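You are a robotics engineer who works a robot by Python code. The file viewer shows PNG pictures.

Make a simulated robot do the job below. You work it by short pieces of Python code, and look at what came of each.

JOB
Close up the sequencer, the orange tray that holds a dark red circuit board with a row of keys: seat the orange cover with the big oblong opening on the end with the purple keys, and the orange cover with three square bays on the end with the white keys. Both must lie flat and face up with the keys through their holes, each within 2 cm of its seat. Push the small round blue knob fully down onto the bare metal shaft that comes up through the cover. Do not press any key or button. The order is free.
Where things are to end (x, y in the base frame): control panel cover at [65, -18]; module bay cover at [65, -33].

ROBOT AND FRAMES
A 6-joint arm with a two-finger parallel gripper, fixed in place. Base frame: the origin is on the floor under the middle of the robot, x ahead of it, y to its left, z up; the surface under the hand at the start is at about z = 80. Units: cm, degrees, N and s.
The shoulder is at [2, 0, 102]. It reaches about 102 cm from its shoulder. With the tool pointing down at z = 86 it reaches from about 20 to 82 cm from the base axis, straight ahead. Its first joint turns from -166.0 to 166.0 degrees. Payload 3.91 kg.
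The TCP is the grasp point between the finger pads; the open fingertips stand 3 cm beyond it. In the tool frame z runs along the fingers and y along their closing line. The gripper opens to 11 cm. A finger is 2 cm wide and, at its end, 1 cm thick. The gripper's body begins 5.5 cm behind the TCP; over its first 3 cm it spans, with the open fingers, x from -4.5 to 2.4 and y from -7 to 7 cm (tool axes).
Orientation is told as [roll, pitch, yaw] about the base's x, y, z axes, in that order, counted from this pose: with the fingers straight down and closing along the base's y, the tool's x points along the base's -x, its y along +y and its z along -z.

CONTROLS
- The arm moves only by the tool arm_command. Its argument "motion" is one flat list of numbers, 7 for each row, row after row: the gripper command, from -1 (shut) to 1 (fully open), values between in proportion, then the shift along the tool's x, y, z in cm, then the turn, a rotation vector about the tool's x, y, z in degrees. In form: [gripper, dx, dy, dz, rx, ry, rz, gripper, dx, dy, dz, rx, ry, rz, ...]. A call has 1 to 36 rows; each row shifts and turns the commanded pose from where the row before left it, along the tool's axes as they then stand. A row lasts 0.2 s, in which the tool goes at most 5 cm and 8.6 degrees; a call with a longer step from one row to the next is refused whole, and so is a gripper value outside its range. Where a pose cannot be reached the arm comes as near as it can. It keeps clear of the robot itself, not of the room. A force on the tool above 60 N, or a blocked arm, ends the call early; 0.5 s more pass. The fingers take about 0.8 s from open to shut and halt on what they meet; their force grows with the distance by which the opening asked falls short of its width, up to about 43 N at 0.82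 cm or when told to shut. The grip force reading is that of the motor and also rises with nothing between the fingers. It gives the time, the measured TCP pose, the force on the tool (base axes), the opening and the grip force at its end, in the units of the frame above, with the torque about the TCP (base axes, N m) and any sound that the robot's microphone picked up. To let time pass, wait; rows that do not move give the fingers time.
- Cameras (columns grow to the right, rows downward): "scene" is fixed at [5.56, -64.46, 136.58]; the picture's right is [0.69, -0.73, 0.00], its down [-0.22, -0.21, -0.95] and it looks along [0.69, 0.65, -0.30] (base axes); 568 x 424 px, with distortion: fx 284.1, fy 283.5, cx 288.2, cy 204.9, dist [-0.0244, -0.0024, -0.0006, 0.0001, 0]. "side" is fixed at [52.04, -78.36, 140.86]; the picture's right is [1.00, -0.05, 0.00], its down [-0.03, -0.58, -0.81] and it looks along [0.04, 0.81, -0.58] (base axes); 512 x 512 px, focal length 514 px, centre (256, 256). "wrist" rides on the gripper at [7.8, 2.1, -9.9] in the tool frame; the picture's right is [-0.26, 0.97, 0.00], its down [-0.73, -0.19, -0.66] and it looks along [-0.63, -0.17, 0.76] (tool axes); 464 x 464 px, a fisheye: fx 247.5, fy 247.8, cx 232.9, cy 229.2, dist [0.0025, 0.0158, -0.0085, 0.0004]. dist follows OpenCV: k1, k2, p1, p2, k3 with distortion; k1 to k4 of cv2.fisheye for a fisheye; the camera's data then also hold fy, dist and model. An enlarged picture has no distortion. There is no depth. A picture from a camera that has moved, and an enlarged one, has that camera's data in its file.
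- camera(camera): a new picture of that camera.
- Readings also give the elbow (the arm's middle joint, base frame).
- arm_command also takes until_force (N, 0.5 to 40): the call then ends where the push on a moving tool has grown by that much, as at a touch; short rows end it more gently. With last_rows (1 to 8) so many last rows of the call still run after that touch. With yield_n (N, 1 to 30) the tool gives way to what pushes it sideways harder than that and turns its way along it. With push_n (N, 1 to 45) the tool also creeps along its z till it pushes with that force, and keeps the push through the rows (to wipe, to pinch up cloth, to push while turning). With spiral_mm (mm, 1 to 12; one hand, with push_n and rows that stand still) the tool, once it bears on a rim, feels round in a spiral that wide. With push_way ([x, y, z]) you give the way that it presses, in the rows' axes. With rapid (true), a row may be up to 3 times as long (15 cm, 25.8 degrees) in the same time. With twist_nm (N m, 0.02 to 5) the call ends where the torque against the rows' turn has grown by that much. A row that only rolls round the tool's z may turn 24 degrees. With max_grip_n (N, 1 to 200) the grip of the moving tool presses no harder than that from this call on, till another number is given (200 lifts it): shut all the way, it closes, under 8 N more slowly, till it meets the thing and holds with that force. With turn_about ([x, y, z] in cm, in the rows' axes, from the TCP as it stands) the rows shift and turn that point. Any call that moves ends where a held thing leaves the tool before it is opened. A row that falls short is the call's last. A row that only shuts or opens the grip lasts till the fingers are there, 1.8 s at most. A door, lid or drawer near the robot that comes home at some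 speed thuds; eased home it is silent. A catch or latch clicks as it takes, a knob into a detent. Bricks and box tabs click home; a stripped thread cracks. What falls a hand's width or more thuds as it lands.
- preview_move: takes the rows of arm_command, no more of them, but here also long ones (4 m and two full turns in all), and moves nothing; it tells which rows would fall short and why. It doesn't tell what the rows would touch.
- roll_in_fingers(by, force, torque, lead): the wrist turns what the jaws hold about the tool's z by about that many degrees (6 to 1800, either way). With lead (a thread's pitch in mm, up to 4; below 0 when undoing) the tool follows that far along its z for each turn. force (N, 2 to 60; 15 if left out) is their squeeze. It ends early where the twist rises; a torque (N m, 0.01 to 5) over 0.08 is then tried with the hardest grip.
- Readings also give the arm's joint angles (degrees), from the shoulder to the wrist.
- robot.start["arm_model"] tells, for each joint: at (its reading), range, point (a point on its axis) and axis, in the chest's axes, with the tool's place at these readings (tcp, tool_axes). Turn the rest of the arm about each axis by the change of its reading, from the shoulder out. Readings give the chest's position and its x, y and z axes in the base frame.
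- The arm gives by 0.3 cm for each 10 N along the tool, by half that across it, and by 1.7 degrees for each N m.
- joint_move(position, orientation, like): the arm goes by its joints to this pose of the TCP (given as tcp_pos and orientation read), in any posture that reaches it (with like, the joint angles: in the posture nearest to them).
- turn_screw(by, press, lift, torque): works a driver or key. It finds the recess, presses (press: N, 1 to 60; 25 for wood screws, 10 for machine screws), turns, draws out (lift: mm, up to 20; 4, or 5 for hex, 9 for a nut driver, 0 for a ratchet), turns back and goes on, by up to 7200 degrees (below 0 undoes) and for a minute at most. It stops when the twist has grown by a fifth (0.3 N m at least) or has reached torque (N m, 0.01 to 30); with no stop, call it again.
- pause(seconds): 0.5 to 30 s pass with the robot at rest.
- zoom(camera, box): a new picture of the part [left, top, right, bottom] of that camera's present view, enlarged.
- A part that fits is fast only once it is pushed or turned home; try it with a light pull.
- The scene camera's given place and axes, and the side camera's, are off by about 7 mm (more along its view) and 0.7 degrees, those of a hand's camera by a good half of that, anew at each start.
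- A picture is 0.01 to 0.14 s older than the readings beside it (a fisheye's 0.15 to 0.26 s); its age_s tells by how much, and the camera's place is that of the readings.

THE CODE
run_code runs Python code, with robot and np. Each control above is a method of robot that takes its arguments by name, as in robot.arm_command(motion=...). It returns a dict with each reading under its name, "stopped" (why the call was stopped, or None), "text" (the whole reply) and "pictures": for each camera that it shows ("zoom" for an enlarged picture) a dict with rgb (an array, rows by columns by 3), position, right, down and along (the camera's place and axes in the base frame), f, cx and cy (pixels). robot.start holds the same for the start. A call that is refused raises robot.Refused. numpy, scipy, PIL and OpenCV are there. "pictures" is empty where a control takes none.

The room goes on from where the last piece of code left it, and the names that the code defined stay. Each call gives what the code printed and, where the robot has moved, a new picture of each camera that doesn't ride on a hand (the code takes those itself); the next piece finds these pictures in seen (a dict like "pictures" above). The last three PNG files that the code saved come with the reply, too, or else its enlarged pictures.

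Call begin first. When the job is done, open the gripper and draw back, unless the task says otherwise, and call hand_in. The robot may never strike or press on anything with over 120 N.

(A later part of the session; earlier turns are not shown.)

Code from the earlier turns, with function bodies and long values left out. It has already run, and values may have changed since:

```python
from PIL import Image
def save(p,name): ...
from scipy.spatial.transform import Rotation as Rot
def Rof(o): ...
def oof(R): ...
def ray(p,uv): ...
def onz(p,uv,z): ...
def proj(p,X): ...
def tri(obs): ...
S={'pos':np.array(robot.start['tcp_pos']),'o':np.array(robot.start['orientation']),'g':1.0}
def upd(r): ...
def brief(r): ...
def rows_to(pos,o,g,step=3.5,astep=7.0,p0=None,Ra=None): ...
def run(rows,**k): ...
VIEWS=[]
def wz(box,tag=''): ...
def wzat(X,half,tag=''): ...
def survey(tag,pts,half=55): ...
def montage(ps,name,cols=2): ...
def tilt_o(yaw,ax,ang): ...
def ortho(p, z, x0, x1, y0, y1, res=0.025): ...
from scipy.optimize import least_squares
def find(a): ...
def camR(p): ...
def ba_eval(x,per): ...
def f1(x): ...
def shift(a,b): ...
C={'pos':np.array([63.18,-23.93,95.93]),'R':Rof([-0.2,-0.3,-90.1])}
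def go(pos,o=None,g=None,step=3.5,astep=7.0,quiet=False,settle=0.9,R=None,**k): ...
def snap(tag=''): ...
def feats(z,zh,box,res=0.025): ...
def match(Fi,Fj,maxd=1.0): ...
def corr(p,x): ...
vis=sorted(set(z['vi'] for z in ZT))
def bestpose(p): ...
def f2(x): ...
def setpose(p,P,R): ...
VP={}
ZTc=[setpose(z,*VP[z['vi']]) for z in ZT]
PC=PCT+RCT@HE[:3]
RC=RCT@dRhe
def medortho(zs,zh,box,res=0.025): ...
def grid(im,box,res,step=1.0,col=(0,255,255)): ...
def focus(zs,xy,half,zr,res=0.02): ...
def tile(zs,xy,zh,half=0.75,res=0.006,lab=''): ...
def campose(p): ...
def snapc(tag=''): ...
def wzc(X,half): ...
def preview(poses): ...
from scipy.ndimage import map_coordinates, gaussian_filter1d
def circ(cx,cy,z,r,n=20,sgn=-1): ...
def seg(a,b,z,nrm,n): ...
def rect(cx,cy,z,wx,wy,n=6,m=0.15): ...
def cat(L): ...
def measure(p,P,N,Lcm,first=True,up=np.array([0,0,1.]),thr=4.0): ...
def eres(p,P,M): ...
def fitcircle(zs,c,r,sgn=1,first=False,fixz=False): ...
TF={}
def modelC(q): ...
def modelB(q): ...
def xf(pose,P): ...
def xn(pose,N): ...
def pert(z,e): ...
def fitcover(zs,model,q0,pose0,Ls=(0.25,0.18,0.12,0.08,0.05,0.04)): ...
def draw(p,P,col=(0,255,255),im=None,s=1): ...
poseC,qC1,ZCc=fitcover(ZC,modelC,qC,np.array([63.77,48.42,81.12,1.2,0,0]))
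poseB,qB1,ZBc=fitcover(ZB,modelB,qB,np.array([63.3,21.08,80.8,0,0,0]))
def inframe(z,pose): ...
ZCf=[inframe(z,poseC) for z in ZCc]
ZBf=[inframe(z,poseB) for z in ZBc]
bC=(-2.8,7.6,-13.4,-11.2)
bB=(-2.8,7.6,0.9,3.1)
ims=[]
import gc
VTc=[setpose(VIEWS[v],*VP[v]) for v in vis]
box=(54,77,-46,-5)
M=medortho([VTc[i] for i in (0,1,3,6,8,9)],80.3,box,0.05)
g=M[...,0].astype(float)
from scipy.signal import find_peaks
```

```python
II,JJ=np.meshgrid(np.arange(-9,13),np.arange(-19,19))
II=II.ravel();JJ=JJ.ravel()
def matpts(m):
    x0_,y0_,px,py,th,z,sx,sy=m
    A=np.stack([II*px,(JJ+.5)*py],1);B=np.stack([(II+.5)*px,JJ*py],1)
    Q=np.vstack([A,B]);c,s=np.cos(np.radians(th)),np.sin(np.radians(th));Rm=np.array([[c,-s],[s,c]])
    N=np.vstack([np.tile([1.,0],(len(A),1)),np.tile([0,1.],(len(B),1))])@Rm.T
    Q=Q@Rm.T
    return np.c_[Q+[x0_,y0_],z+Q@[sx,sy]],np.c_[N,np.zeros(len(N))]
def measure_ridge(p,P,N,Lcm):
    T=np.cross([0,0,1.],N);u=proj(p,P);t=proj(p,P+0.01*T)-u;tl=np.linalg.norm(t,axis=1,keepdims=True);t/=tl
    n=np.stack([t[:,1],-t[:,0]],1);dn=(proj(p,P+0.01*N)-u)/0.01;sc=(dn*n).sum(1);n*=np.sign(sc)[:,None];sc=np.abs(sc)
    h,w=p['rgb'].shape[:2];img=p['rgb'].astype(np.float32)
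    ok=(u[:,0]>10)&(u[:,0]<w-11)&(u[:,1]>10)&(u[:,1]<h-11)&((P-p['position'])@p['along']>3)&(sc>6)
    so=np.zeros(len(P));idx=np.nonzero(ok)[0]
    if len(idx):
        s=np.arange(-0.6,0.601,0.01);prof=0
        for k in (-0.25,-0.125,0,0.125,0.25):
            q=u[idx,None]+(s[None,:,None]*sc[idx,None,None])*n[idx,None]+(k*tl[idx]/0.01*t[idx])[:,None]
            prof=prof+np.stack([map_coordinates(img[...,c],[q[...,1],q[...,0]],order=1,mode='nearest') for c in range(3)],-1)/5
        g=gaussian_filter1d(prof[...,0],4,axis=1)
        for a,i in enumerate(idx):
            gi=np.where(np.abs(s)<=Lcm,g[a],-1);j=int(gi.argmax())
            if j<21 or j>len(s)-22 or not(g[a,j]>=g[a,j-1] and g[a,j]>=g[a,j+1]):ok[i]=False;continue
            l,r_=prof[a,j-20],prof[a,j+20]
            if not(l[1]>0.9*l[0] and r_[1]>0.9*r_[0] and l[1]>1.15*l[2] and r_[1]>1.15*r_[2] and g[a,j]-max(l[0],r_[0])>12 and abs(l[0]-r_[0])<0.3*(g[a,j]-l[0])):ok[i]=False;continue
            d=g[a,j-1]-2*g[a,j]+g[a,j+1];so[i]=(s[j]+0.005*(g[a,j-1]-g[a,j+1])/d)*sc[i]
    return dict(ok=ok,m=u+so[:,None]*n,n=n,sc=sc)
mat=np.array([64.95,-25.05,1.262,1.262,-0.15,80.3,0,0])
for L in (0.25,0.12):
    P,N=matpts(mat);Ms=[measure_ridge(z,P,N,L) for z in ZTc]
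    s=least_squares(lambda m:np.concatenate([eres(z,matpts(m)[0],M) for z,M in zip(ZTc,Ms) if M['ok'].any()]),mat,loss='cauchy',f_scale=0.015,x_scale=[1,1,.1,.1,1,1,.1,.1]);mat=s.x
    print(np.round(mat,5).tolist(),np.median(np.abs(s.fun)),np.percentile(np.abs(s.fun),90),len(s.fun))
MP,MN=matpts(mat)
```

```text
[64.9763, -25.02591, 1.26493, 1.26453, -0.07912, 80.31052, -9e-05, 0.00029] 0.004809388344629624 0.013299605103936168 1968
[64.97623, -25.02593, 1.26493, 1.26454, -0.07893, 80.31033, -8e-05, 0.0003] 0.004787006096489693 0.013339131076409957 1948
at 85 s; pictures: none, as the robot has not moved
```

```python
def Rv(v): return Rot.from_rotvec(v,degrees=True).as_matrix()
def pose_fit(zs,model_pts,pose0,Ls=(0.25,0.12,0.06,0.04),verbose=True):
    P,N=model_pts;x=np.array(pose0,float)
    for L in Ls:
        up=Rv(x[3:6])[:,2]
        Ms=[measure(z,xf(x,P),xn(x,N),L,up=up) for z in zs]
        s=least_squares(lambda x_:np.concatenate([eres(z,xf(x_,P),M) for z,M in zip(zs,Ms) if M['ok'].any()]),x,loss='cauchy',f_scale=max(0.006,L/8));x=s.x
    if verbose: print('  cover',x,'med %.4f p90 %.4f n %d'%(np.median(np.abs(s.fun)),np.percentile(np.abs(s.fun),90),len(s.fun)))
    return x
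MB=modelB(qB1);MC=modelC(qC1)
RgB=Rv(poseB[3:])@Rof([0,0,-90]);PgB=xf(poseB,np.array([[2.355,-6.2,2.35]]))[0]
print(PgB,oof(RgB))
go([65.6,25,95],[0,0,0],settle=0)
go(PgB+[0,0,8],R=RgB,settle=0)
go(PgB-RgB[:,2]*2.0,R=RgB)
w=snapc();zs=[wzc(xf(poseB,np.array([[2.3,y_,0]]))[0],h_) for y_,h_ in ((-1.5,85),(-9,75))]
pb=pose_fit(zs,MB,poseB)
montage([draw(w,xf(pb,MB[0]))]+[draw(z,xf(pb,MB[0])) for z in zs],'a.png',3)
```

```text
[65.531 14.849 83.287] [  2.182  -0.076 -90.122]
t 87.6 pos [65.47, 25.08, 94.98] o [0.0, -0.4, 0.1] F [-0.2, 0.0, -0.5] T [0.0, 0.04, 0.01] w 10.99 gf 0.0 stop None
t 90.6 pos [65.48, 14.84, 91.35] o [2.3, 0.0, -90.0] F [-0.3, -0.3, -0.6] T [0.01, -0.03, -0.02] w 10.99 gf 0.0 stop None
t 92.4 pos [65.43, 14.84, 85.24] o [2.3, 0.0, -89.8] F [0.2, 0.9, 0.0] T [0.05, 0.0, 0.01] w 10.99 gf 0.1 stop None
  cover [63.244 21.061 80.843 -0.026 -2.105 -0.147] med 0.0031 p90 0.0093 n 310
at 92 s; pictures: scene, side, a.png
```

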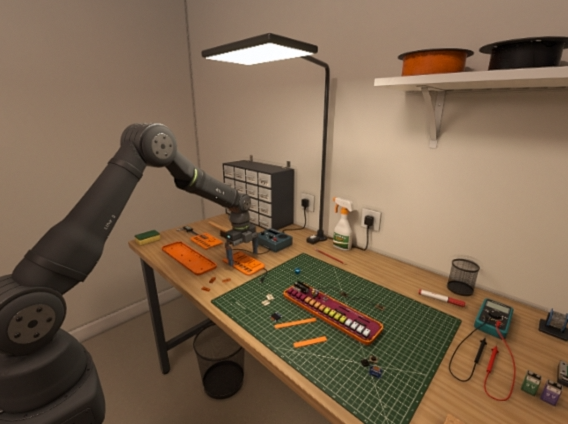

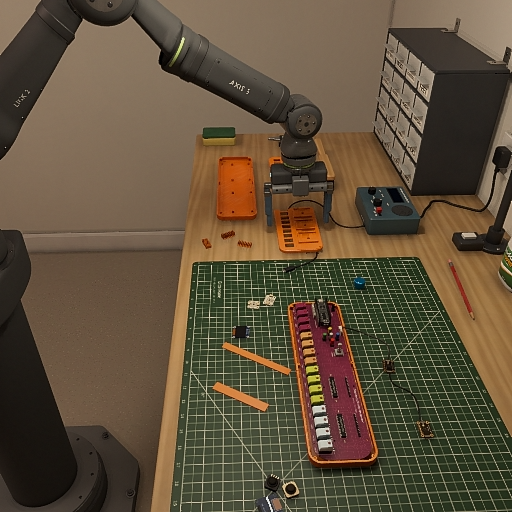

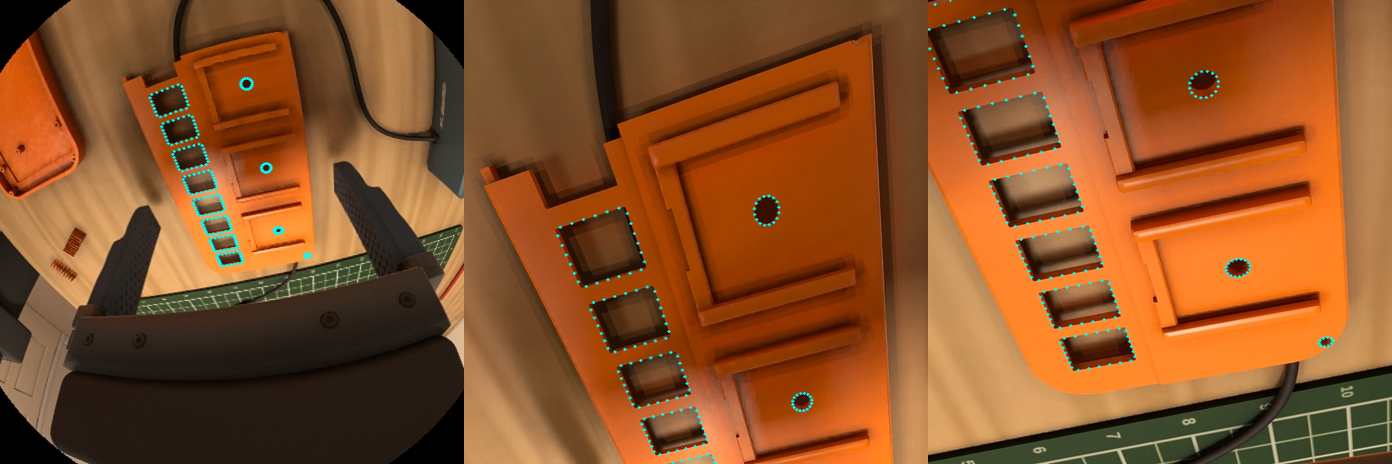

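```python
camT=setpose(VIEWS[-1],PC,RC)
print(proj(camT,[[1,-5.5,3],[-1,-5.5,3],[1,5.5,3],[-1,5.5,3]]))
z_=wz([110,180,190,260]);z2_=wz([310,135,390,215])
tips=np.array([[a,b,c] for a in (-1,0,1) for b in (-5.5,5.5,-6.5,6.5) for c in (3,2,1,0)],float)
montage([draw(setpose(z_,PC,RC),tips),draw(setpose(z2_,PC,RC),tips)],'a.png',2)
go(PgB-RgB[:,2]*0.6,R=RgB,step=0.7,settle=0.5,until_force=4)
r=go(PgB+RgB[:,2]*0.5,R=RgB,step=0.08,settle=0.5,until_force=3)
```

```text
[[149.101 203.804]
 [162.491 227.758]
 [332.143 162.802]
 [333.179 192.19 ]]
t 93.8 pos [65.55, 14.74, 83.89] o [2.3, 0.0, -89.8] F [-0.2, -0.3, -0.1] T [-0.04, 0.02, 0.04] w 10.99 gf 0.1 stop None
STOPPED time: 96.3
tcp_pos: [65.47, 14.86, 83.3]
orientation: [2.3, 0.0, -89.8]
ft_force: [0.3, -0.2, 0.6]
wrist_torque: [0.0, 0.03, 0.02]
width: 10.99
grip_force: 0.1
joint angles: [-13.4, 55.3, 0.0, 68.3, -0.7, 54.2, 103.5]
elbow: [33.87, 7.72, 128.22]
joints allow a turn about the tool's z of: [60.0, -270.0]
chest position: [-0.05, -0.1, 102.05]
chest axes: [[1.0, 0.0, 0.0], [0.0, 1.0, 0.0], [0.0, 0.0, 1.0]]
stopped in row 10: the force on the tool changed by as much as was asked; the commanded pose now lies on the row's line, as far along as the tool got
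t 96.8 pos [65.47, 14.86, 83.3] o [2.3, 0.0, -89.8] F [-1.0, -0.5, 0.3] T [0.0, 0.01, 0.0] w 10.99 gf 0.1 stop stopped in row 10: the force on the tool changed by as much as was asked; the commanded pose now lies on the row's line, as far along as the tool got
at 97 s; pictures: scene, side, a.png
```

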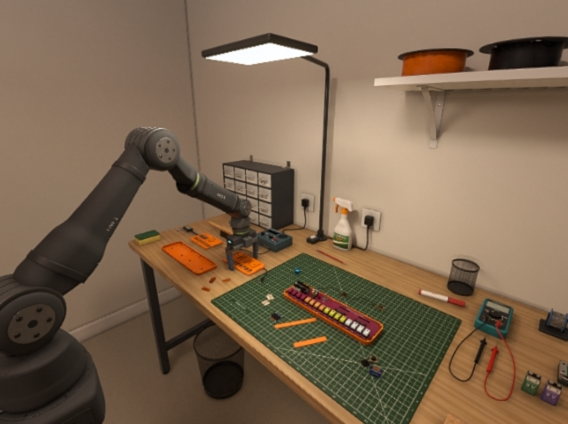

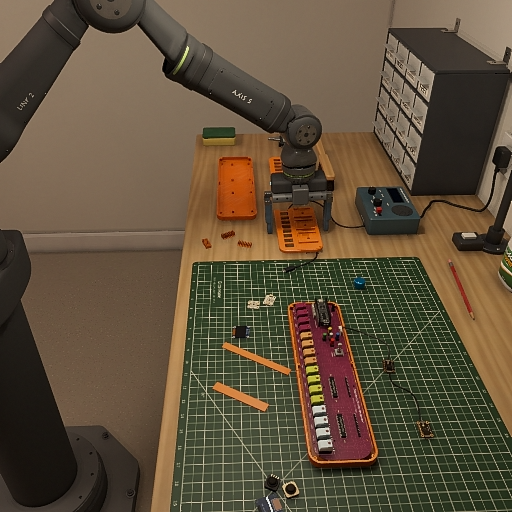

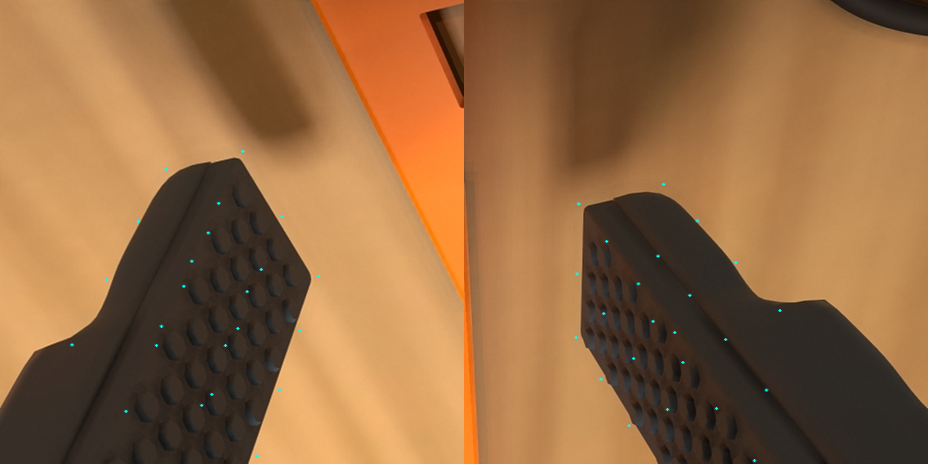

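```python
C['R']=RgB.copy();C['pos']=np.array([65.53,14.85,83.27])
go([65.51,14.85,83.38],R=RgB,settle=0.5)
def grip(g,n=1,**k):
    S['g']=g;r=run([[g,0,0,0,0,0,0]]*n,**k);brief(r);return r
grip(0.76)
grip(-1,max_grip_n=16)
r=upd(robot.pause(seconds=0.8));brief(r)
w=snapc();zs=[wzc(xf(poseB,np.array([[2.3,y_,0]]))[0],h_) for y_,h_ in ((-1.5,95),(-9,85))]
pb=pose_fit(zs,MB,poseB)
montage([draw(w,xf(pb,MB[0]))]+[draw(z,xf(pb,MB[0])) for z in zs],'a.png',3)
```

```text
t 97.8 pos [65.63, 14.88, 83.47] o [2.3, 0.0, -89.8] F [0.6, -0.6, -0.4] T [0.01, -0.02, -0.03] w 10.99 gf 0.1 stop None
t 98.6 pos [65.59, 14.85, 83.46] o [2.3, 0.0, -89.8] F [0.1, 0.3, -0.2] T [0.0, -0.02, 0.01] w 9.69 gf 0.0 stop None
t 100.1 pos [65.58, 14.85, 83.46] o [2.3, 0.0, -89.8] F [0.9, -0.9, -0.1] T [-0.02, 0.0, -0.01] w 8.98 gf 12.6 stop None
t 100.9 pos [65.58, 14.85, 83.46] o [2.3, 0.0, -89.8] F [0.4, -0.6, 0.1] T [0.0, -0.02, -0.02] w 8.98 gf 12.9 stop None
  cover [63.269 21.035 80.898  0.059 -2.187 -0.164] med 0.0031 p90 0.0124 n 319
at 101 s; pictures: scene, side, a.png
```

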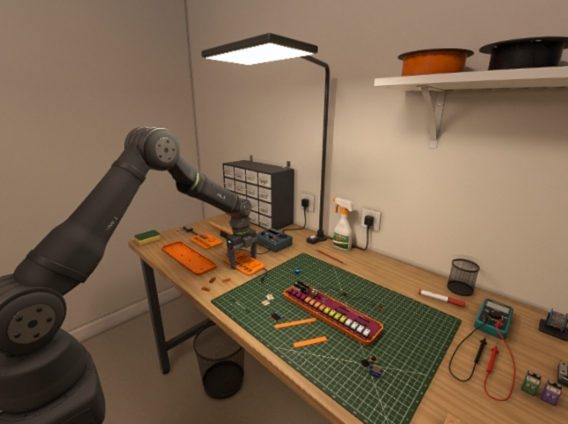

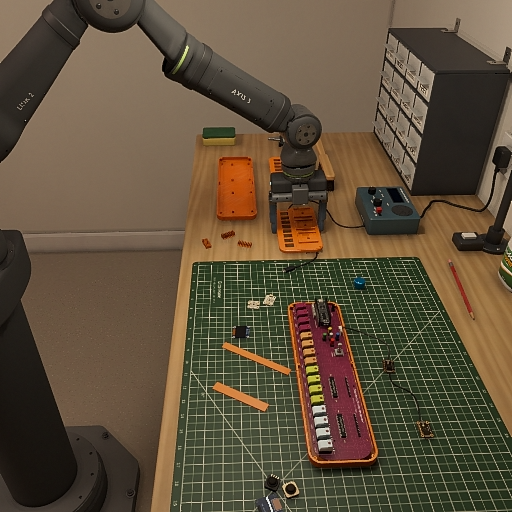

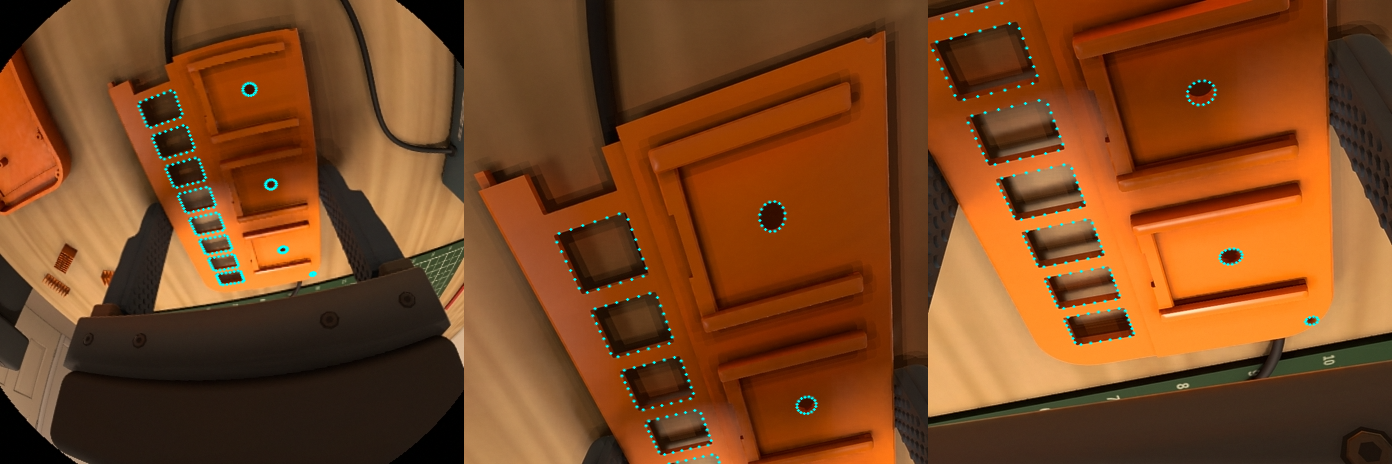

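```python
def pose2T(p):
    T=np.eye(4);T[:3,:3]=Rv(p[3:6]);T[:3,3]=p[:3];return T
def T2pose(T): return np.r_[T[:3,3],Rot.from_matrix(T[:3,:3]).as_rotvec(degrees=True)]
def PR2T(P,R):
    T=np.eye(4);T[:3,:3]=R;T[:3,3]=P;return T
TCAM=PR2T(PC,RC)       # camera in tool
inv=np.linalg.inv
H={}
H['cc']=inv(PR2T(*VP[len(VIEWS)-1]))@pose2T(pb)   # cover in camera
def inhand(model,spots,verbose=True):
    w=snapc();Tc=PR2T(*VP[len(VIEWS)-1]);p0=T2pose(Tc@H['cc'])
    zs=[wzc(xf(p0,np.array([[x_,y_,0]]))[0],h_) for x_,y_,h_ in spots]
    p=pose_fit(zs,model,p0,verbose=verbose);H['cc']=inv(Tc)@pose2T(p)
    ct=TCAM@H['cc'];ct2=ct@PR2T([0,0,0],np.eye(3))
    if verbose: print('  in tool',ct[:3,3],Rot.from_matrix(Rof([0,0,H['yaw']])@ct[:3,:3]).as_rotvec(degrees=True))
    return w,zs,p
H['yaw']=-90
SPB=[(2.3,-1.5,95),(2.3,-9,85)]
inhand(MB,SPB)
go(C['pos']+[0,0,1.5],step=0.3)
w,zs,p=inhand(MB,SPB)
go(C['pos']+[0,0,6],step=1.5)
w,zs,p=inhand(MB,SPB)
montage([draw(w,xf(p,MB[0]))]+[draw(z,xf(p,MB[0])) for z in zs],'a.png',3)
```

```text
cover [63.269 21.035 80.9    0.056 -2.187 -0.156] med 0.0031 p90 0.0124 n 321
  in tool [ 6.194 -2.321  2.396] [ 0.079  0.191 -0.286]
t 103.3 pos [65.57, 14.77, 84.84] o [2.3, 0.0, -89.8] F [0.4, 0.3, -0.3] T [-0.01, 0.0, 0.02] w 8.98 gf 13.2 stop None
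  cover [63.303 20.989 82.414  0.158 -2.124 -0.15 ] med 0.0031 p90 0.0152 n 313
  in tool [ 6.198 -2.318  2.385] [ 0.114  0.199 -0.296]
t 105.5 pos [65.44, 14.67, 90.85] o [2.6, 0.3, -89.8] F [-0.1, -1.0, 0.2] T [0.03, 0.01, 0.02] w 8.98 gf 13.0 stop None
  cover [63.218 20.937 88.429  0.425 -2.424 -0.112] med 0.0040 p90 0.0169 n 317
  in tool [ 6.2   -2.313  2.388] [ 0.099  0.219 -0.322]
at 106 s; pictures: scene, side, a.png
```

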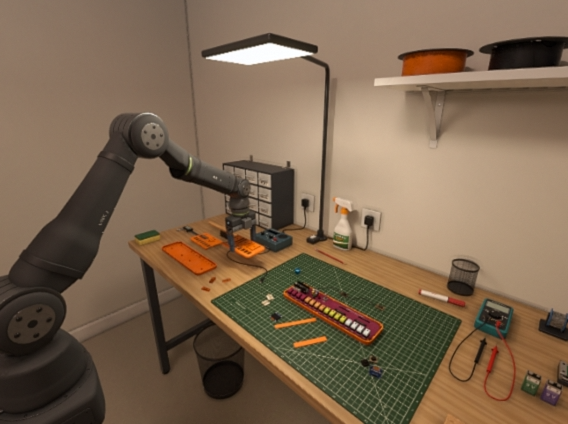

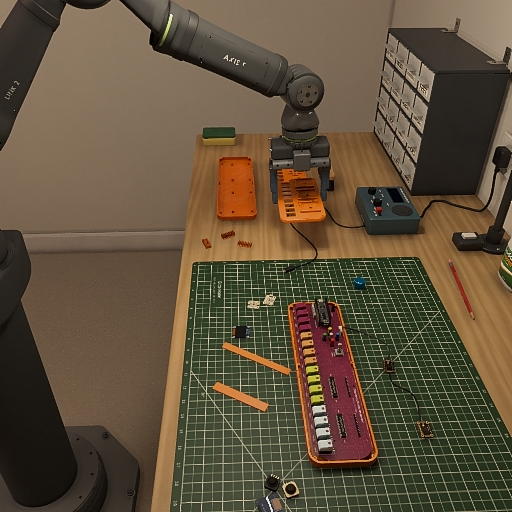

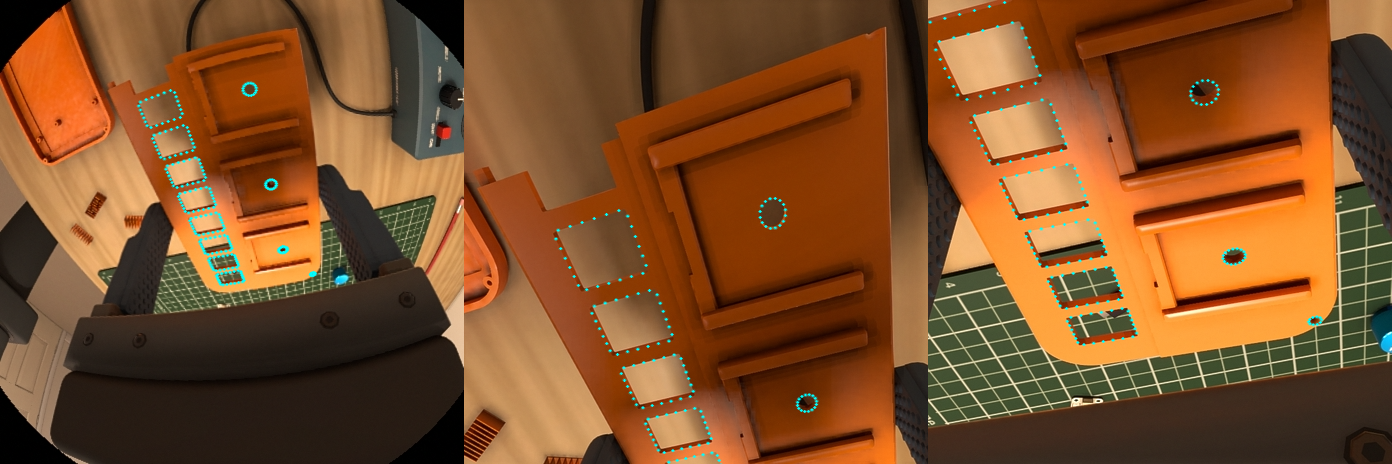

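```python
SEATB=np.array([63.021,-27.09,82.5,0,0,-0.083]);SEATC=np.array([63.044,-12.69,82.5,0,0,-0.083])
def toolfor(pose):
    T=pose2T(pose)@inv(TCAM@H['cc']);return T[:3,3],T[:3,:3]
def traycircles(keys):
    return cat([circ(*TF[k],n=20,sgn=(1 if k in('yel','grey','red','green','blue','reset') else -1)) for k in keys])
def locate(zs,leds=(),extra=(),Ls=((0.35,None),(0.15,0.08),(0.1,0.04)),verbose=True):
    P0,R0_=zs[0]['position'].copy(),camR(zs[0]);e=np.zeros(6)
    keys=['L%d'%i for i in leds]+list(extra)
    TPn=traycircles(keys) if keys else None
    for Lm,Lt in Ls:
        cs=[pert(z,e) for z in zs];items=[(z,MP,measure_ridge(c,MP,MN,Lm)) for z,c in zip(zs,cs)]
        nm=sum(M['ok'].sum() for _,_,M in items)
        if Lt and keys: items+=[(z,TPn[0],measure(c,*TPn,Lt)) for z,c in zip(zs,cs)]
        items=[it for it in items if it[2]['ok'].any()]
        s=least_squares(lambda e_:np.concatenate([eres(pert(z,e_),P,M) for z,P,M in items]+[e_*0.01]),e,loss='cauchy',f_scale=0.01 if Lt else 0.03);e=s.x
    if verbose: print('  cam corr',e,'mat n %d med %.4f'%(nm,np.median(np.abs(s.fun[:nm]))),'tray n %d med %.4f'%(len(s.fun)-6-nm,np.median(np.abs(s.fun[nm:-6])) if len(s.fun)-6>nm else 0))
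    return P0+e[:3],Rv(e[3:])@R0_
def boxz(b):
    v=len(VIEWS)-1;z=wz(b);z['vi']=v;return setpose(z,*VP[v])
BOXES=[[20,30,200,210],[280,20,460,200],[130,0,310,180]]
def observe(model,spots,seat,leds=(),extra=(),ref=(2.355,-6.2),show='a.png',verbose=True):
    w,zs,p=inhand(model,spots,verbose=False)
    zz=zs+[boxz(b) for b in BOXES]
    P,R=locate(zz,leds,extra,verbose=verbose)
    VP[len(VIEWS)-1]=(P,R);zz=[setpose(z,P,R) for z in zz];w=setpose(w,P,R)
    p=T2pose(PR2T(P,R)@H['cc'])
    p=pose_fit(zz,model,p,Ls=(0.05,0.04),verbose=False);H['cc']=inv(PR2T(P,R))@pose2T(p)
    pts=np.array([[0,0,0],[ref[0],ref[1],0],[0,-12.0,0]])
    d=xf(p,pts)-xf(seat,pts);ct=TCAM@H['cc']
    print('  off near',d[0],'mid',d[1],'far',d[2],'rot',p[3:]-seat[3:],'| in tool',ct[:3,3],Rot.from_matrix(Rof([0,0,H['yaw']])@ct[:3,:3]).as_rotvec(degrees=True))
    if show:
        ims=[]
        for z in zz:
            im=draw(z,xf(p,model[0]));im=draw(z,MP,(255,0,255),im)
            if leds or extra: im=draw(z,traycircles(['L%d'%i for i in leds]+list(extra))[0],(255,255,255),im)
            ims.append(im)
        montage([w]+ims,show,3)
    H['last']=(w,zz,p)
    return p
Pt,Rt=toolfor(SEATB+[0,0,3,0,0,0]);print(Pt,oof(Rt))
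go([Pt[0],Pt[1],91.5],R=Rt,step=2.5,settle=0)
go(Pt,R=Rt,step=1)
p=observe(MB,SPB,SEATB,leds=(7,8),extra=('bC','bD'))
```

```text
[ 65.351 -33.276  87.908] [  0.219  -0.1   -89.761]
t 110.0 pos [65.57, -33.34, 91.42] o [0.6, 0.1, -89.6] F [0.6, 0.7, -0.3] T [0.0, -0.02, 0.01] w 8.98 gf 12.2 stop None
t 111.9 pos [65.39, -33.42, 87.88] o [0.6, 0.1, -89.6] F [-0.3, 0.0, -0.9] T [-0.01, -0.01, 0.01] w 8.98 gf 13.1 stop None
  cam corr [ 0.046 -0.003 -0.032 -0.042 -0.049 -0.103] mat n 445 med 0.0061 tray n 202 med 0.0054
  off near [ 0.117 -0.069  2.872] mid [ 0.126 -0.066  2.884] far [ 0.134 -0.069  2.864] rot [ 0.038 -0.383  0.083] | in tool [ 6.19  -2.326  2.405] [ 0.043  0.271 -0.267]
at 112 s; pictures: scene, side, a.png
```

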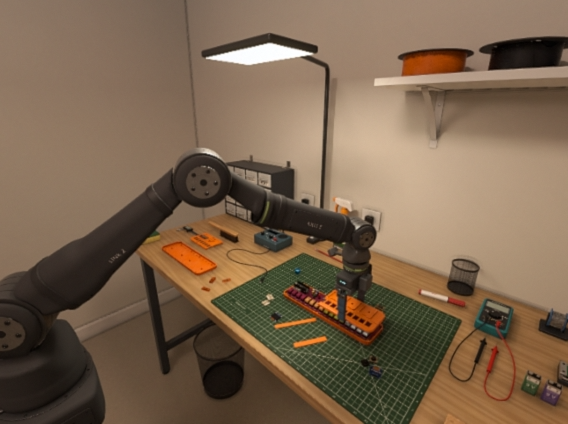

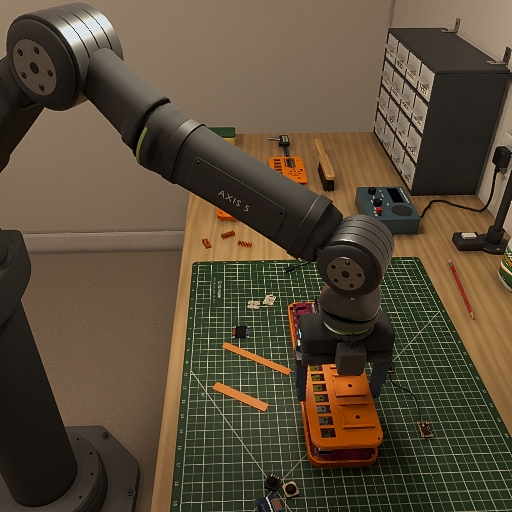

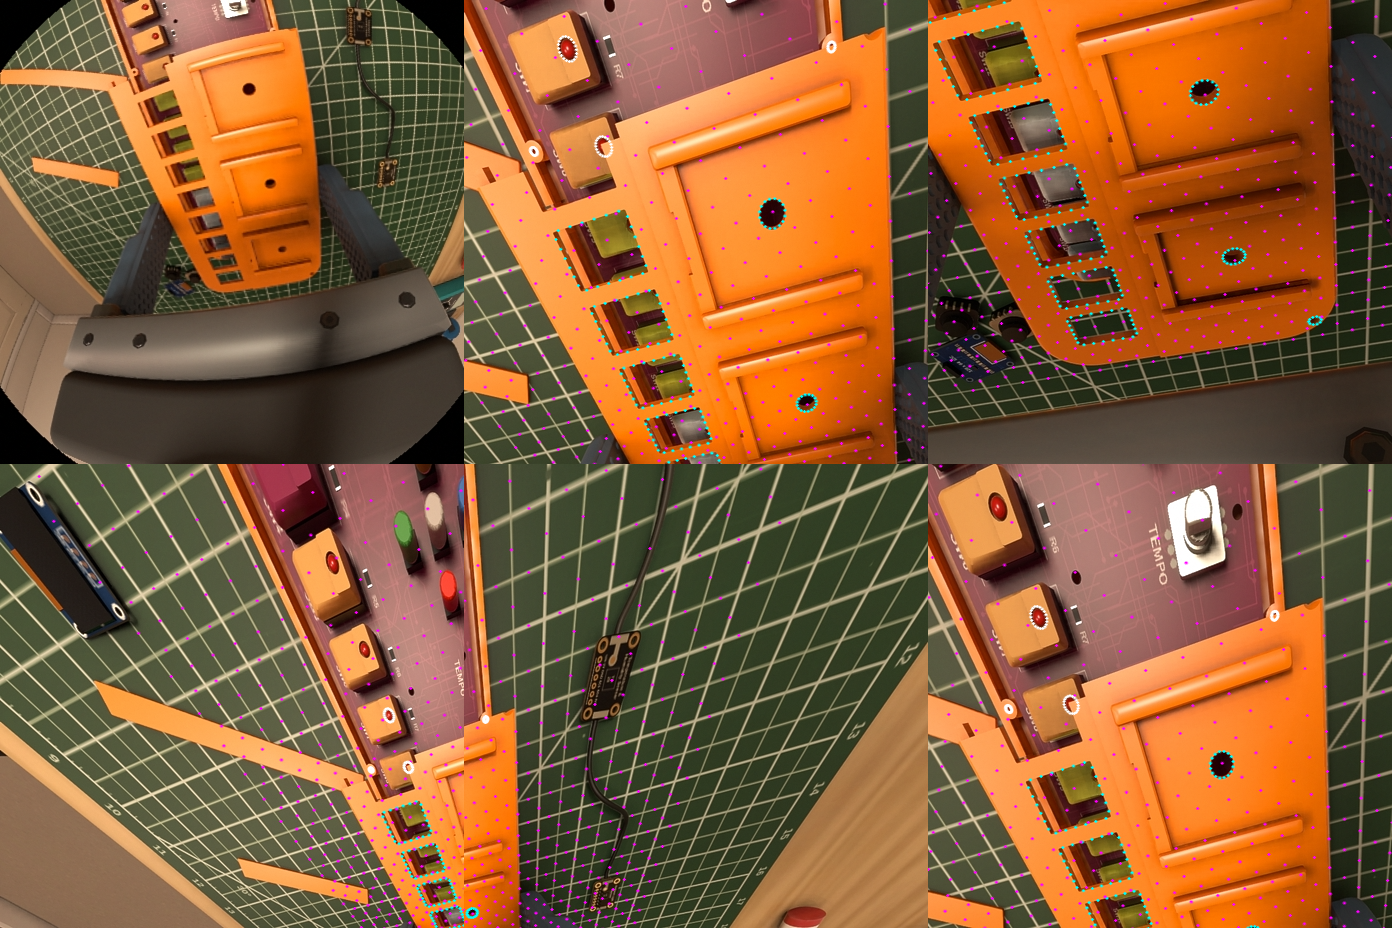

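```python
def servo(p,target,gain=1.0,rgain=1.0,step=0.3,settle=1.0,**k):
    Tt=pose2T(p)@inv(TCAM@H['cc'])          # tool now (by vision)
    Td=pose2T(target)@inv(TCAM@H['cc'])
    dp=Td[:3,3]-Tt[:3,3];dr=Rot.from_matrix(Td[:3,:3]@Tt[:3,:3].T).as_rotvec(degrees=True)
    dp[:2]*=gain
    print('move',dp,dr*rgain)
    return go(C['pos']+dp,R=Rv(dr*rgain)@C['R'],step=step,settle=settle,**k)
def up(seat,h): return seat+np.array([0,0,h,0,0,0])
servo(p,up(SEATB,1.9));p=observe(MB,SPB,SEATB,leds=(6,7,8),extra=('bC','bD'),show=None)
servo(p,up(SEATB,1.6),step=0.1);p=observe(MB,SPB,SEATB,leds=(6,7,8),extra=('bC','bD'),show=None)
servo(p,up(SEATB,1.4),step=0.1);p=observe(MB,SPB,SEATB,leds=(6,7,8),extra=('bC','bD'))
```

```text
move [-0.11   0.067 -0.984] [-0.038  0.383 -0.083]
t 114.1 pos [65.32, -33.18, 86.77] o [-0.1, 0.0, -89.6] F [-0.5, -0.5, -1.2] T [0.03, 0.01, -0.02] w 8.98 gf 13.1 stop None
  cam corr [-0.037 -0.035 -0.026  0.003 -0.046 -0.053] mat n 443 med 0.0056 tray n 229 med 0.0048
  off near [-0.108  0.016  1.893] mid [-0.099  0.019  1.876] far [-0.091  0.015  1.881] rot [0.057 0.274 0.083] | in tool [ 6.19  -2.326  2.404] [ 0.044  0.24  -0.266]
move [ 0.088 -0.016 -0.276] [-0.057 -0.274 -0.083]
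t 116.0 pos [65.47, -33.37, 86.56] o [0.6, 0.0, -89.7] F [0.4, -1.2, -0.5] T [-0.02, 0.0, -0.01] w 8.98 gf 12.9 stop None
  cam corr [ 0.004  0.018 -0.065  0.009 -0.089  0.002] mat n 454 med 0.0066 tray n 264 med 0.0042
  off near [ 0.076 -0.043  1.598] mid [ 0.086 -0.039  1.612] far [ 0.095 -0.043  1.591] rot [ 0.036 -0.431  0.095] | in tool [ 6.191 -2.327  2.407] [ 0.03   0.206 -0.256]
move [-0.067  0.041 -0.212] [-0.035  0.432 -0.095]
t 118.1 pos [65.3, -33.28, 86.37] o [-0.1, 0.0, -89.6] F [-0.1, 0.4, -0.6] T [0.0, -0.01, 0.0] w 8.98 gf 13.1 stop None
  cam corr [ 0.069 -0.035 -0.068  0.052 -0.017 -0.032] mat n 437 med 0.0066 tray n 251 med 0.0047
  off near [-0.017  0.016  1.402] mid [-0.008  0.019  1.381] far [0.001 0.016 1.387] rot [0.07  0.311 0.085] | in tool [ 6.189 -2.326  2.407] [ 0.035  0.218 -0.263]
at 118 s; pictures: scene, side, a.png
```

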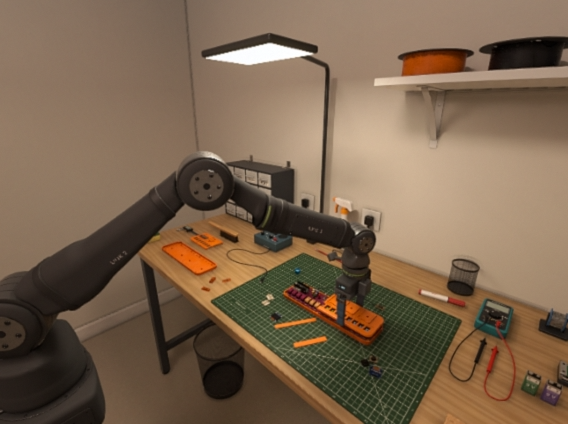

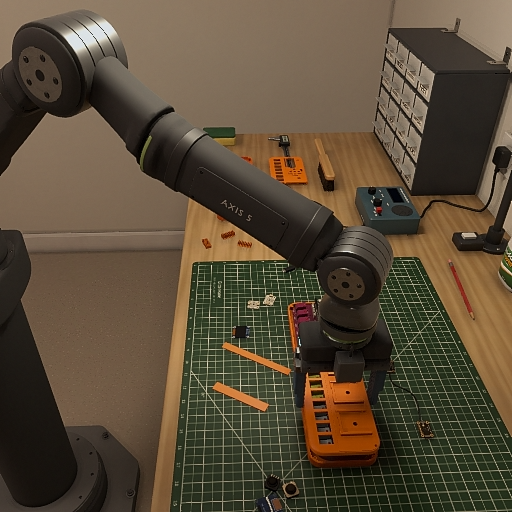

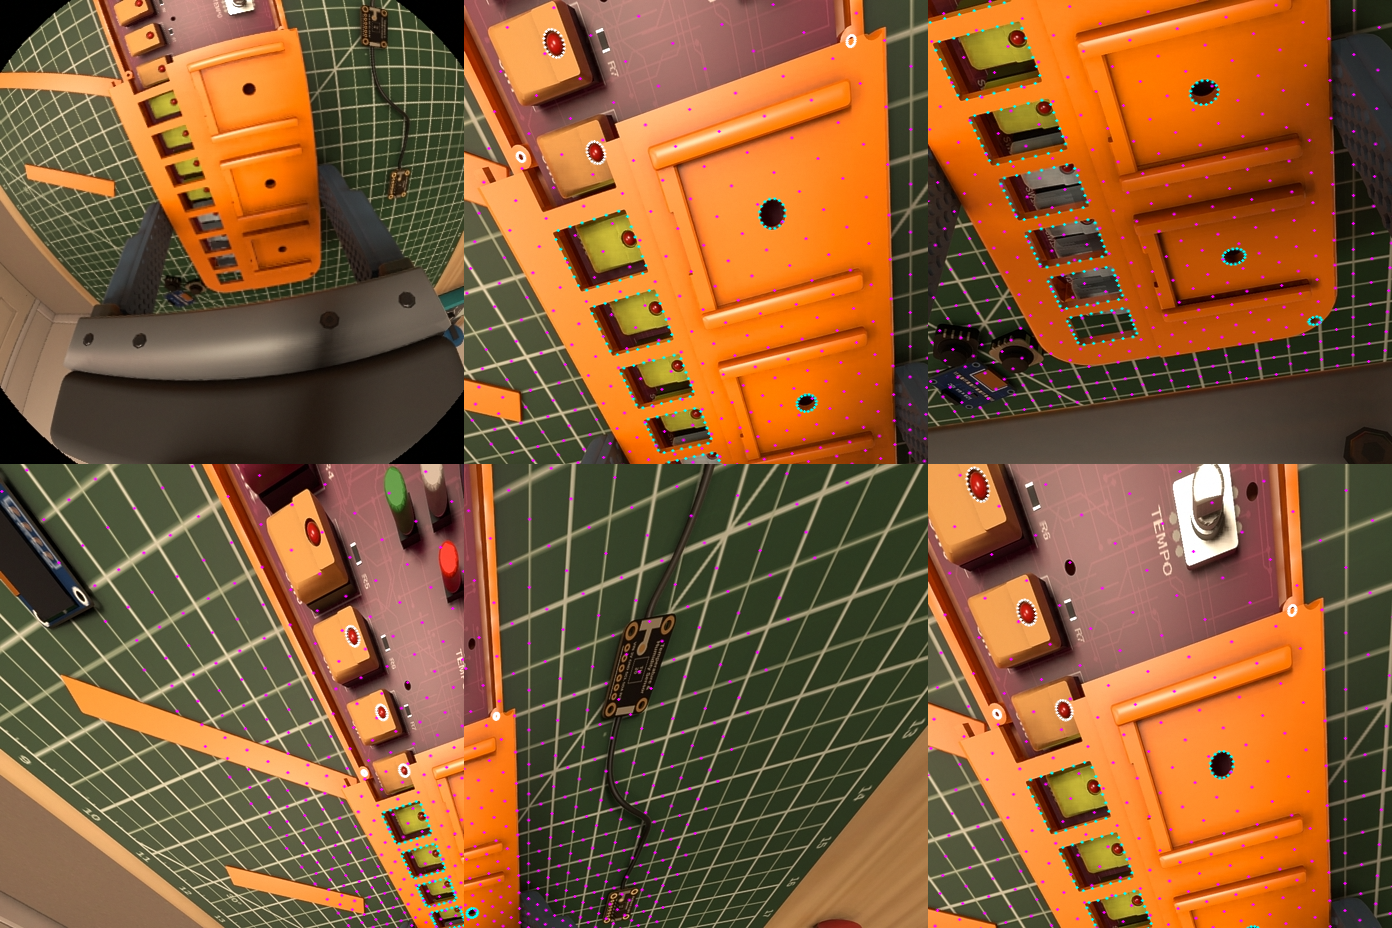

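```python
LB=dict(leds=(6,7,8),extra=('bC','bD'))
for k in range(3):
    r=go(C['pos']+[0,0,-0.15],step=0.05,settle=1.0);print(r['joint angles'])
    p=observe(MB,SPB,SEATB,**LB,show=('a.png' if k==2 else None))
```

```text
t 119.9 pos [65.36, -33.34, 86.25] o [-0.1, 0.0, -89.6] F [-0.7, 0.3, 0.0] T [0.0, 0.01, 0.03] w 8.98 gf 12.5 stop None
[27.7, 61.9, 0.0, 50.0, -0.1, 68.2, 62.0]
  cam corr [ 0.048  0.001  0.     0.018 -0.077 -0.039] mat n 434 med 0.0064 tray n 248 med 0.0044
  off near [-0.018  0.015  1.286] mid [-0.009  0.019  1.266] far [0.    0.015 1.272] rot [0.069 0.3   0.088] | in tool [ 6.189 -2.327  2.407] [ 0.037  0.211 -0.259]
t 122.2 pos [65.37, -33.32, 86.08] o [-0.1, 0.0, -89.6] F [-0.7, -0.2, -0.7] T [0.0, -0.01, 0.0] w 8.98 gf 12.8 stop None
[27.7, 62.1, 0.0, 50.1, -0.1, 68.0, 62.0]
  cam corr [ 0.053 -0.009 -0.038  0.08   0.027 -0.062] mat n 431 med 0.0064 tray n 250 med 0.0043
  off near [-0.014  0.011  1.105] mid [-0.003  0.015  1.087] far [0.007 0.011 1.092] rot [0.061 0.282 0.1  ] | in tool [ 6.19  -2.327  2.409] [ 0.027  0.194 -0.248]
t 124.0 pos [65.22, -33.27, 85.93] o [-0.1, 0.0, -89.6] F [-0.4, -0.4, -0.3] T [0.02, -0.04, -0.02] w 8.98 gf 12.7 stop None
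[27.8, 62.1, 0.0, 50.2, -0.1, 67.8, 61.9]
  cam corr [ 0.034 -0.063 -0.076  0.01  -0.044 -0.062] mat n 422 med 0.0061 tray n 269 med 0.0042
  off near [-0.087 -0.056  0.991] mid [-0.077 -0.053  0.971] far [-0.067 -0.056  0.976] rot [0.07  0.295 0.094] | in tool [ 6.191 -2.326  2.406] [ 0.039  0.209 -0.256]
at 124 s; pictures: scene, side, a.png
```

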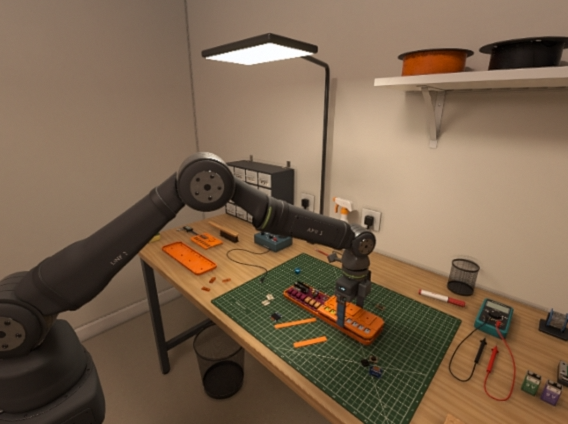

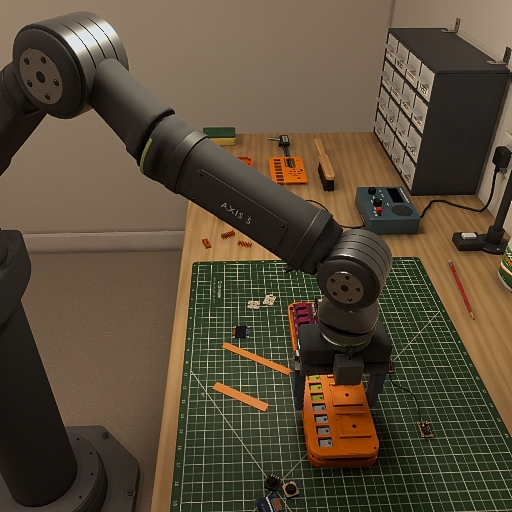

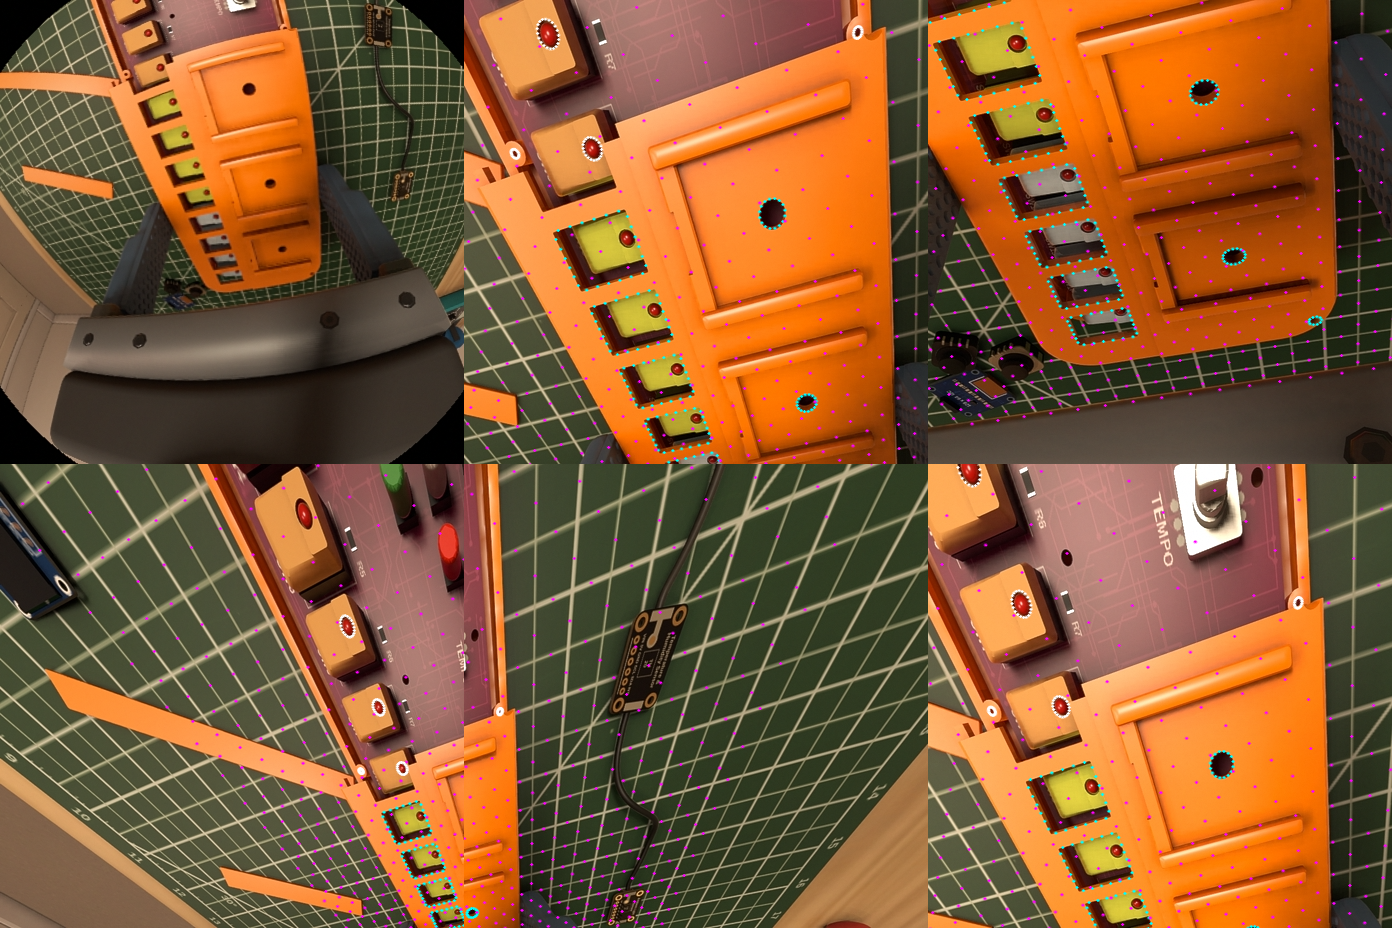

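```python
def ob(model=None,show=None):
    return observe(MB,SPB,SEATB,**LB,show=show,verbose=False)
r=upd(robot.pause(seconds=2));p=ob()
for d in ([0.03,0.03,0],[0.03,0.03,0],[0.0,0.0,0],[0.02,0,0]):
    r=go(C['pos']+d,step=0.05,settle=1.0,quiet=True);print(d,r['joint angles'])
    p=ob()
```

```text
off near [-0.086 -0.055  0.99 ] mid [-0.076 -0.052  0.97 ] far [-0.066 -0.055  0.975] rot [0.073 0.292 0.093] | in tool [ 6.19  -2.326  2.406] [ 0.04   0.205 -0.256]
[0.03, 0.03, 0] [27.7, 62.2, 0.0, 50.1, -0.1, 67.9, 62.0]
  off near [-0.014  0.014  0.949] mid [-0.004  0.018  0.93 ] far [0.006 0.014 0.936] rot [0.064 0.291 0.096] | in tool [ 6.189 -2.326  2.41 ] [ 0.03   0.199 -0.255]
[0.03, 0.03, 0] [27.6, 62.2, 0.0, 50.0, -0.1, 67.9, 62.0]
  off near [0.065 0.085 0.945] mid [0.072 0.088 0.921] far [0.079 0.085 0.925] rot [0.094 0.324 0.07 ] | in tool [ 6.193 -2.321  2.401] [ 0.059  0.235 -0.278]
[0.0, 0.0, 0] [27.6, 62.2, 0.0, 50.0, -0.1, 67.9, 62.1]
  off near [0.063 0.084 0.942] mid [0.071 0.087 0.919] far [0.078 0.084 0.923] rot [0.09  0.323 0.071] | in tool [ 6.193 -2.321  2.402] [ 0.055  0.231 -0.278]
[0.02, 0, 0] [27.6, 62.3, 0.0, 50.0, -0.1, 67.9, 62.3]
  off near [0.092 0.09  0.906] mid [0.07  0.082 0.884] far [0.049 0.09  0.889] rot [ 0.082  0.315 -0.205] | in tool [ 6.192 -2.324  2.404] [ 0.047  0.212 -0.265]
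at 132 s; pictures: scene, side, 355_zoom.png, 356_zoom.png, 357_zoom.png
```

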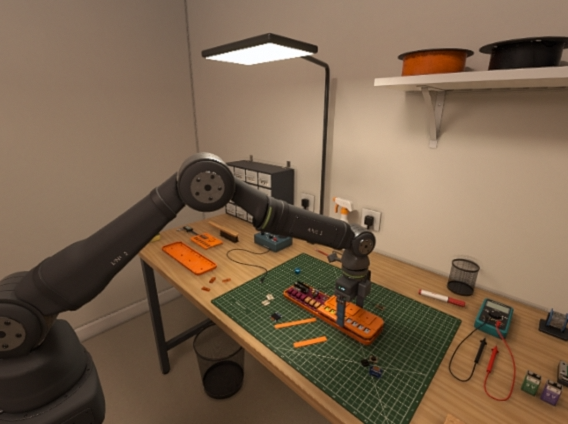

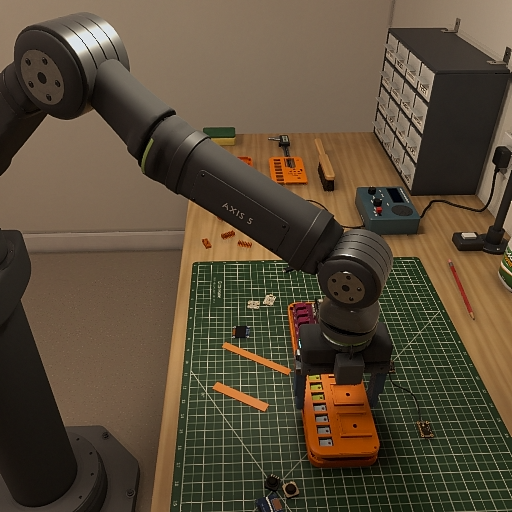

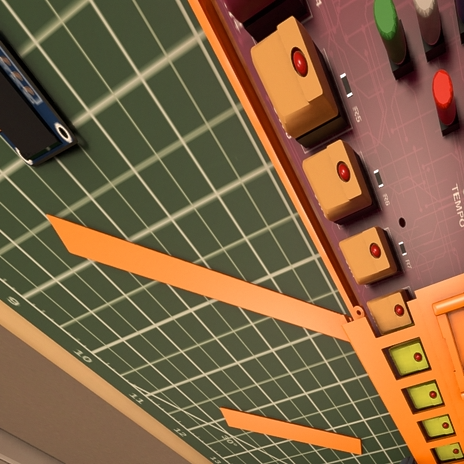

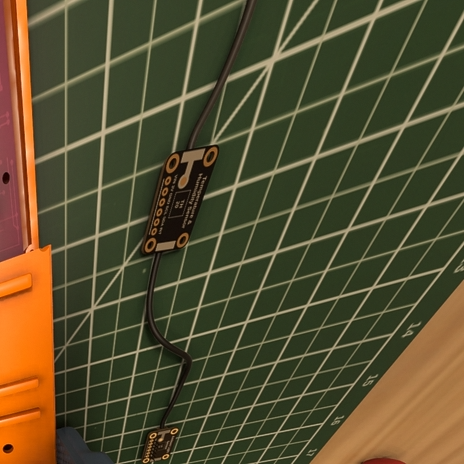

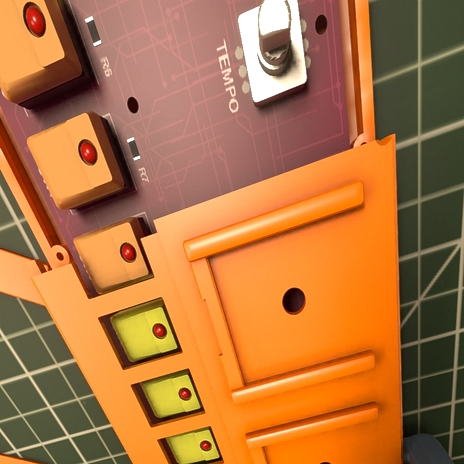

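```python
def offs(p,seat,pts=np.array([[0,1.5,0],[0,-12.6,0]])):
    return xf(p,pts)-xf(seat,pts)
def align(obf,p,seat,h,tol=0.035,n=8,gain=0.55,pts=np.array([[0,1.5,0],[0,-12.6,0]])):
    for i in range(n):
        d=offs(p,seat,pts)
        if np.abs(d[:,:2]).max()<tol and abs(d[:,2].mean()-h)<0.1: print('aligned');break
        m=d.mean(0);dy=p[5]-seat[5]
        dp=np.array([-gain*m[0],-gain*m[1],(h-m[2])*0.8]);dr=np.array([0,0,-0.4*dy if abs(dy)>0.12 else 0])
        r=go(C['pos']+dp,R=Rv(dr)@C['R'],step=0.05,settle=1.0,quiet=True);print('cmd',dp,dr,r['joint angles'],r['ft_force'])
        p=obf()
    return p
p=align(ob,p,SEATB,0.97)
```

```text
cmd [-0.04  -0.05   0.058] [0.    0.    0.082] [27.7, 62.1, 0.0, 50.0, -0.1, 67.9, 62.3] [-0.3, 0.5, -0.7]
  off near [0.02  0.016 1.026] mid [0.    0.009 1.008] far [-0.018  0.016  1.016] rot [ 0.045  0.317 -0.182] | in tool [ 6.189 -2.326  2.408] [ 0.033  0.209 -0.258]
aligned
at 134 s; pictures: scene, side, 364_zoom.png, 365_zoom.png, 366_zoom.png
```

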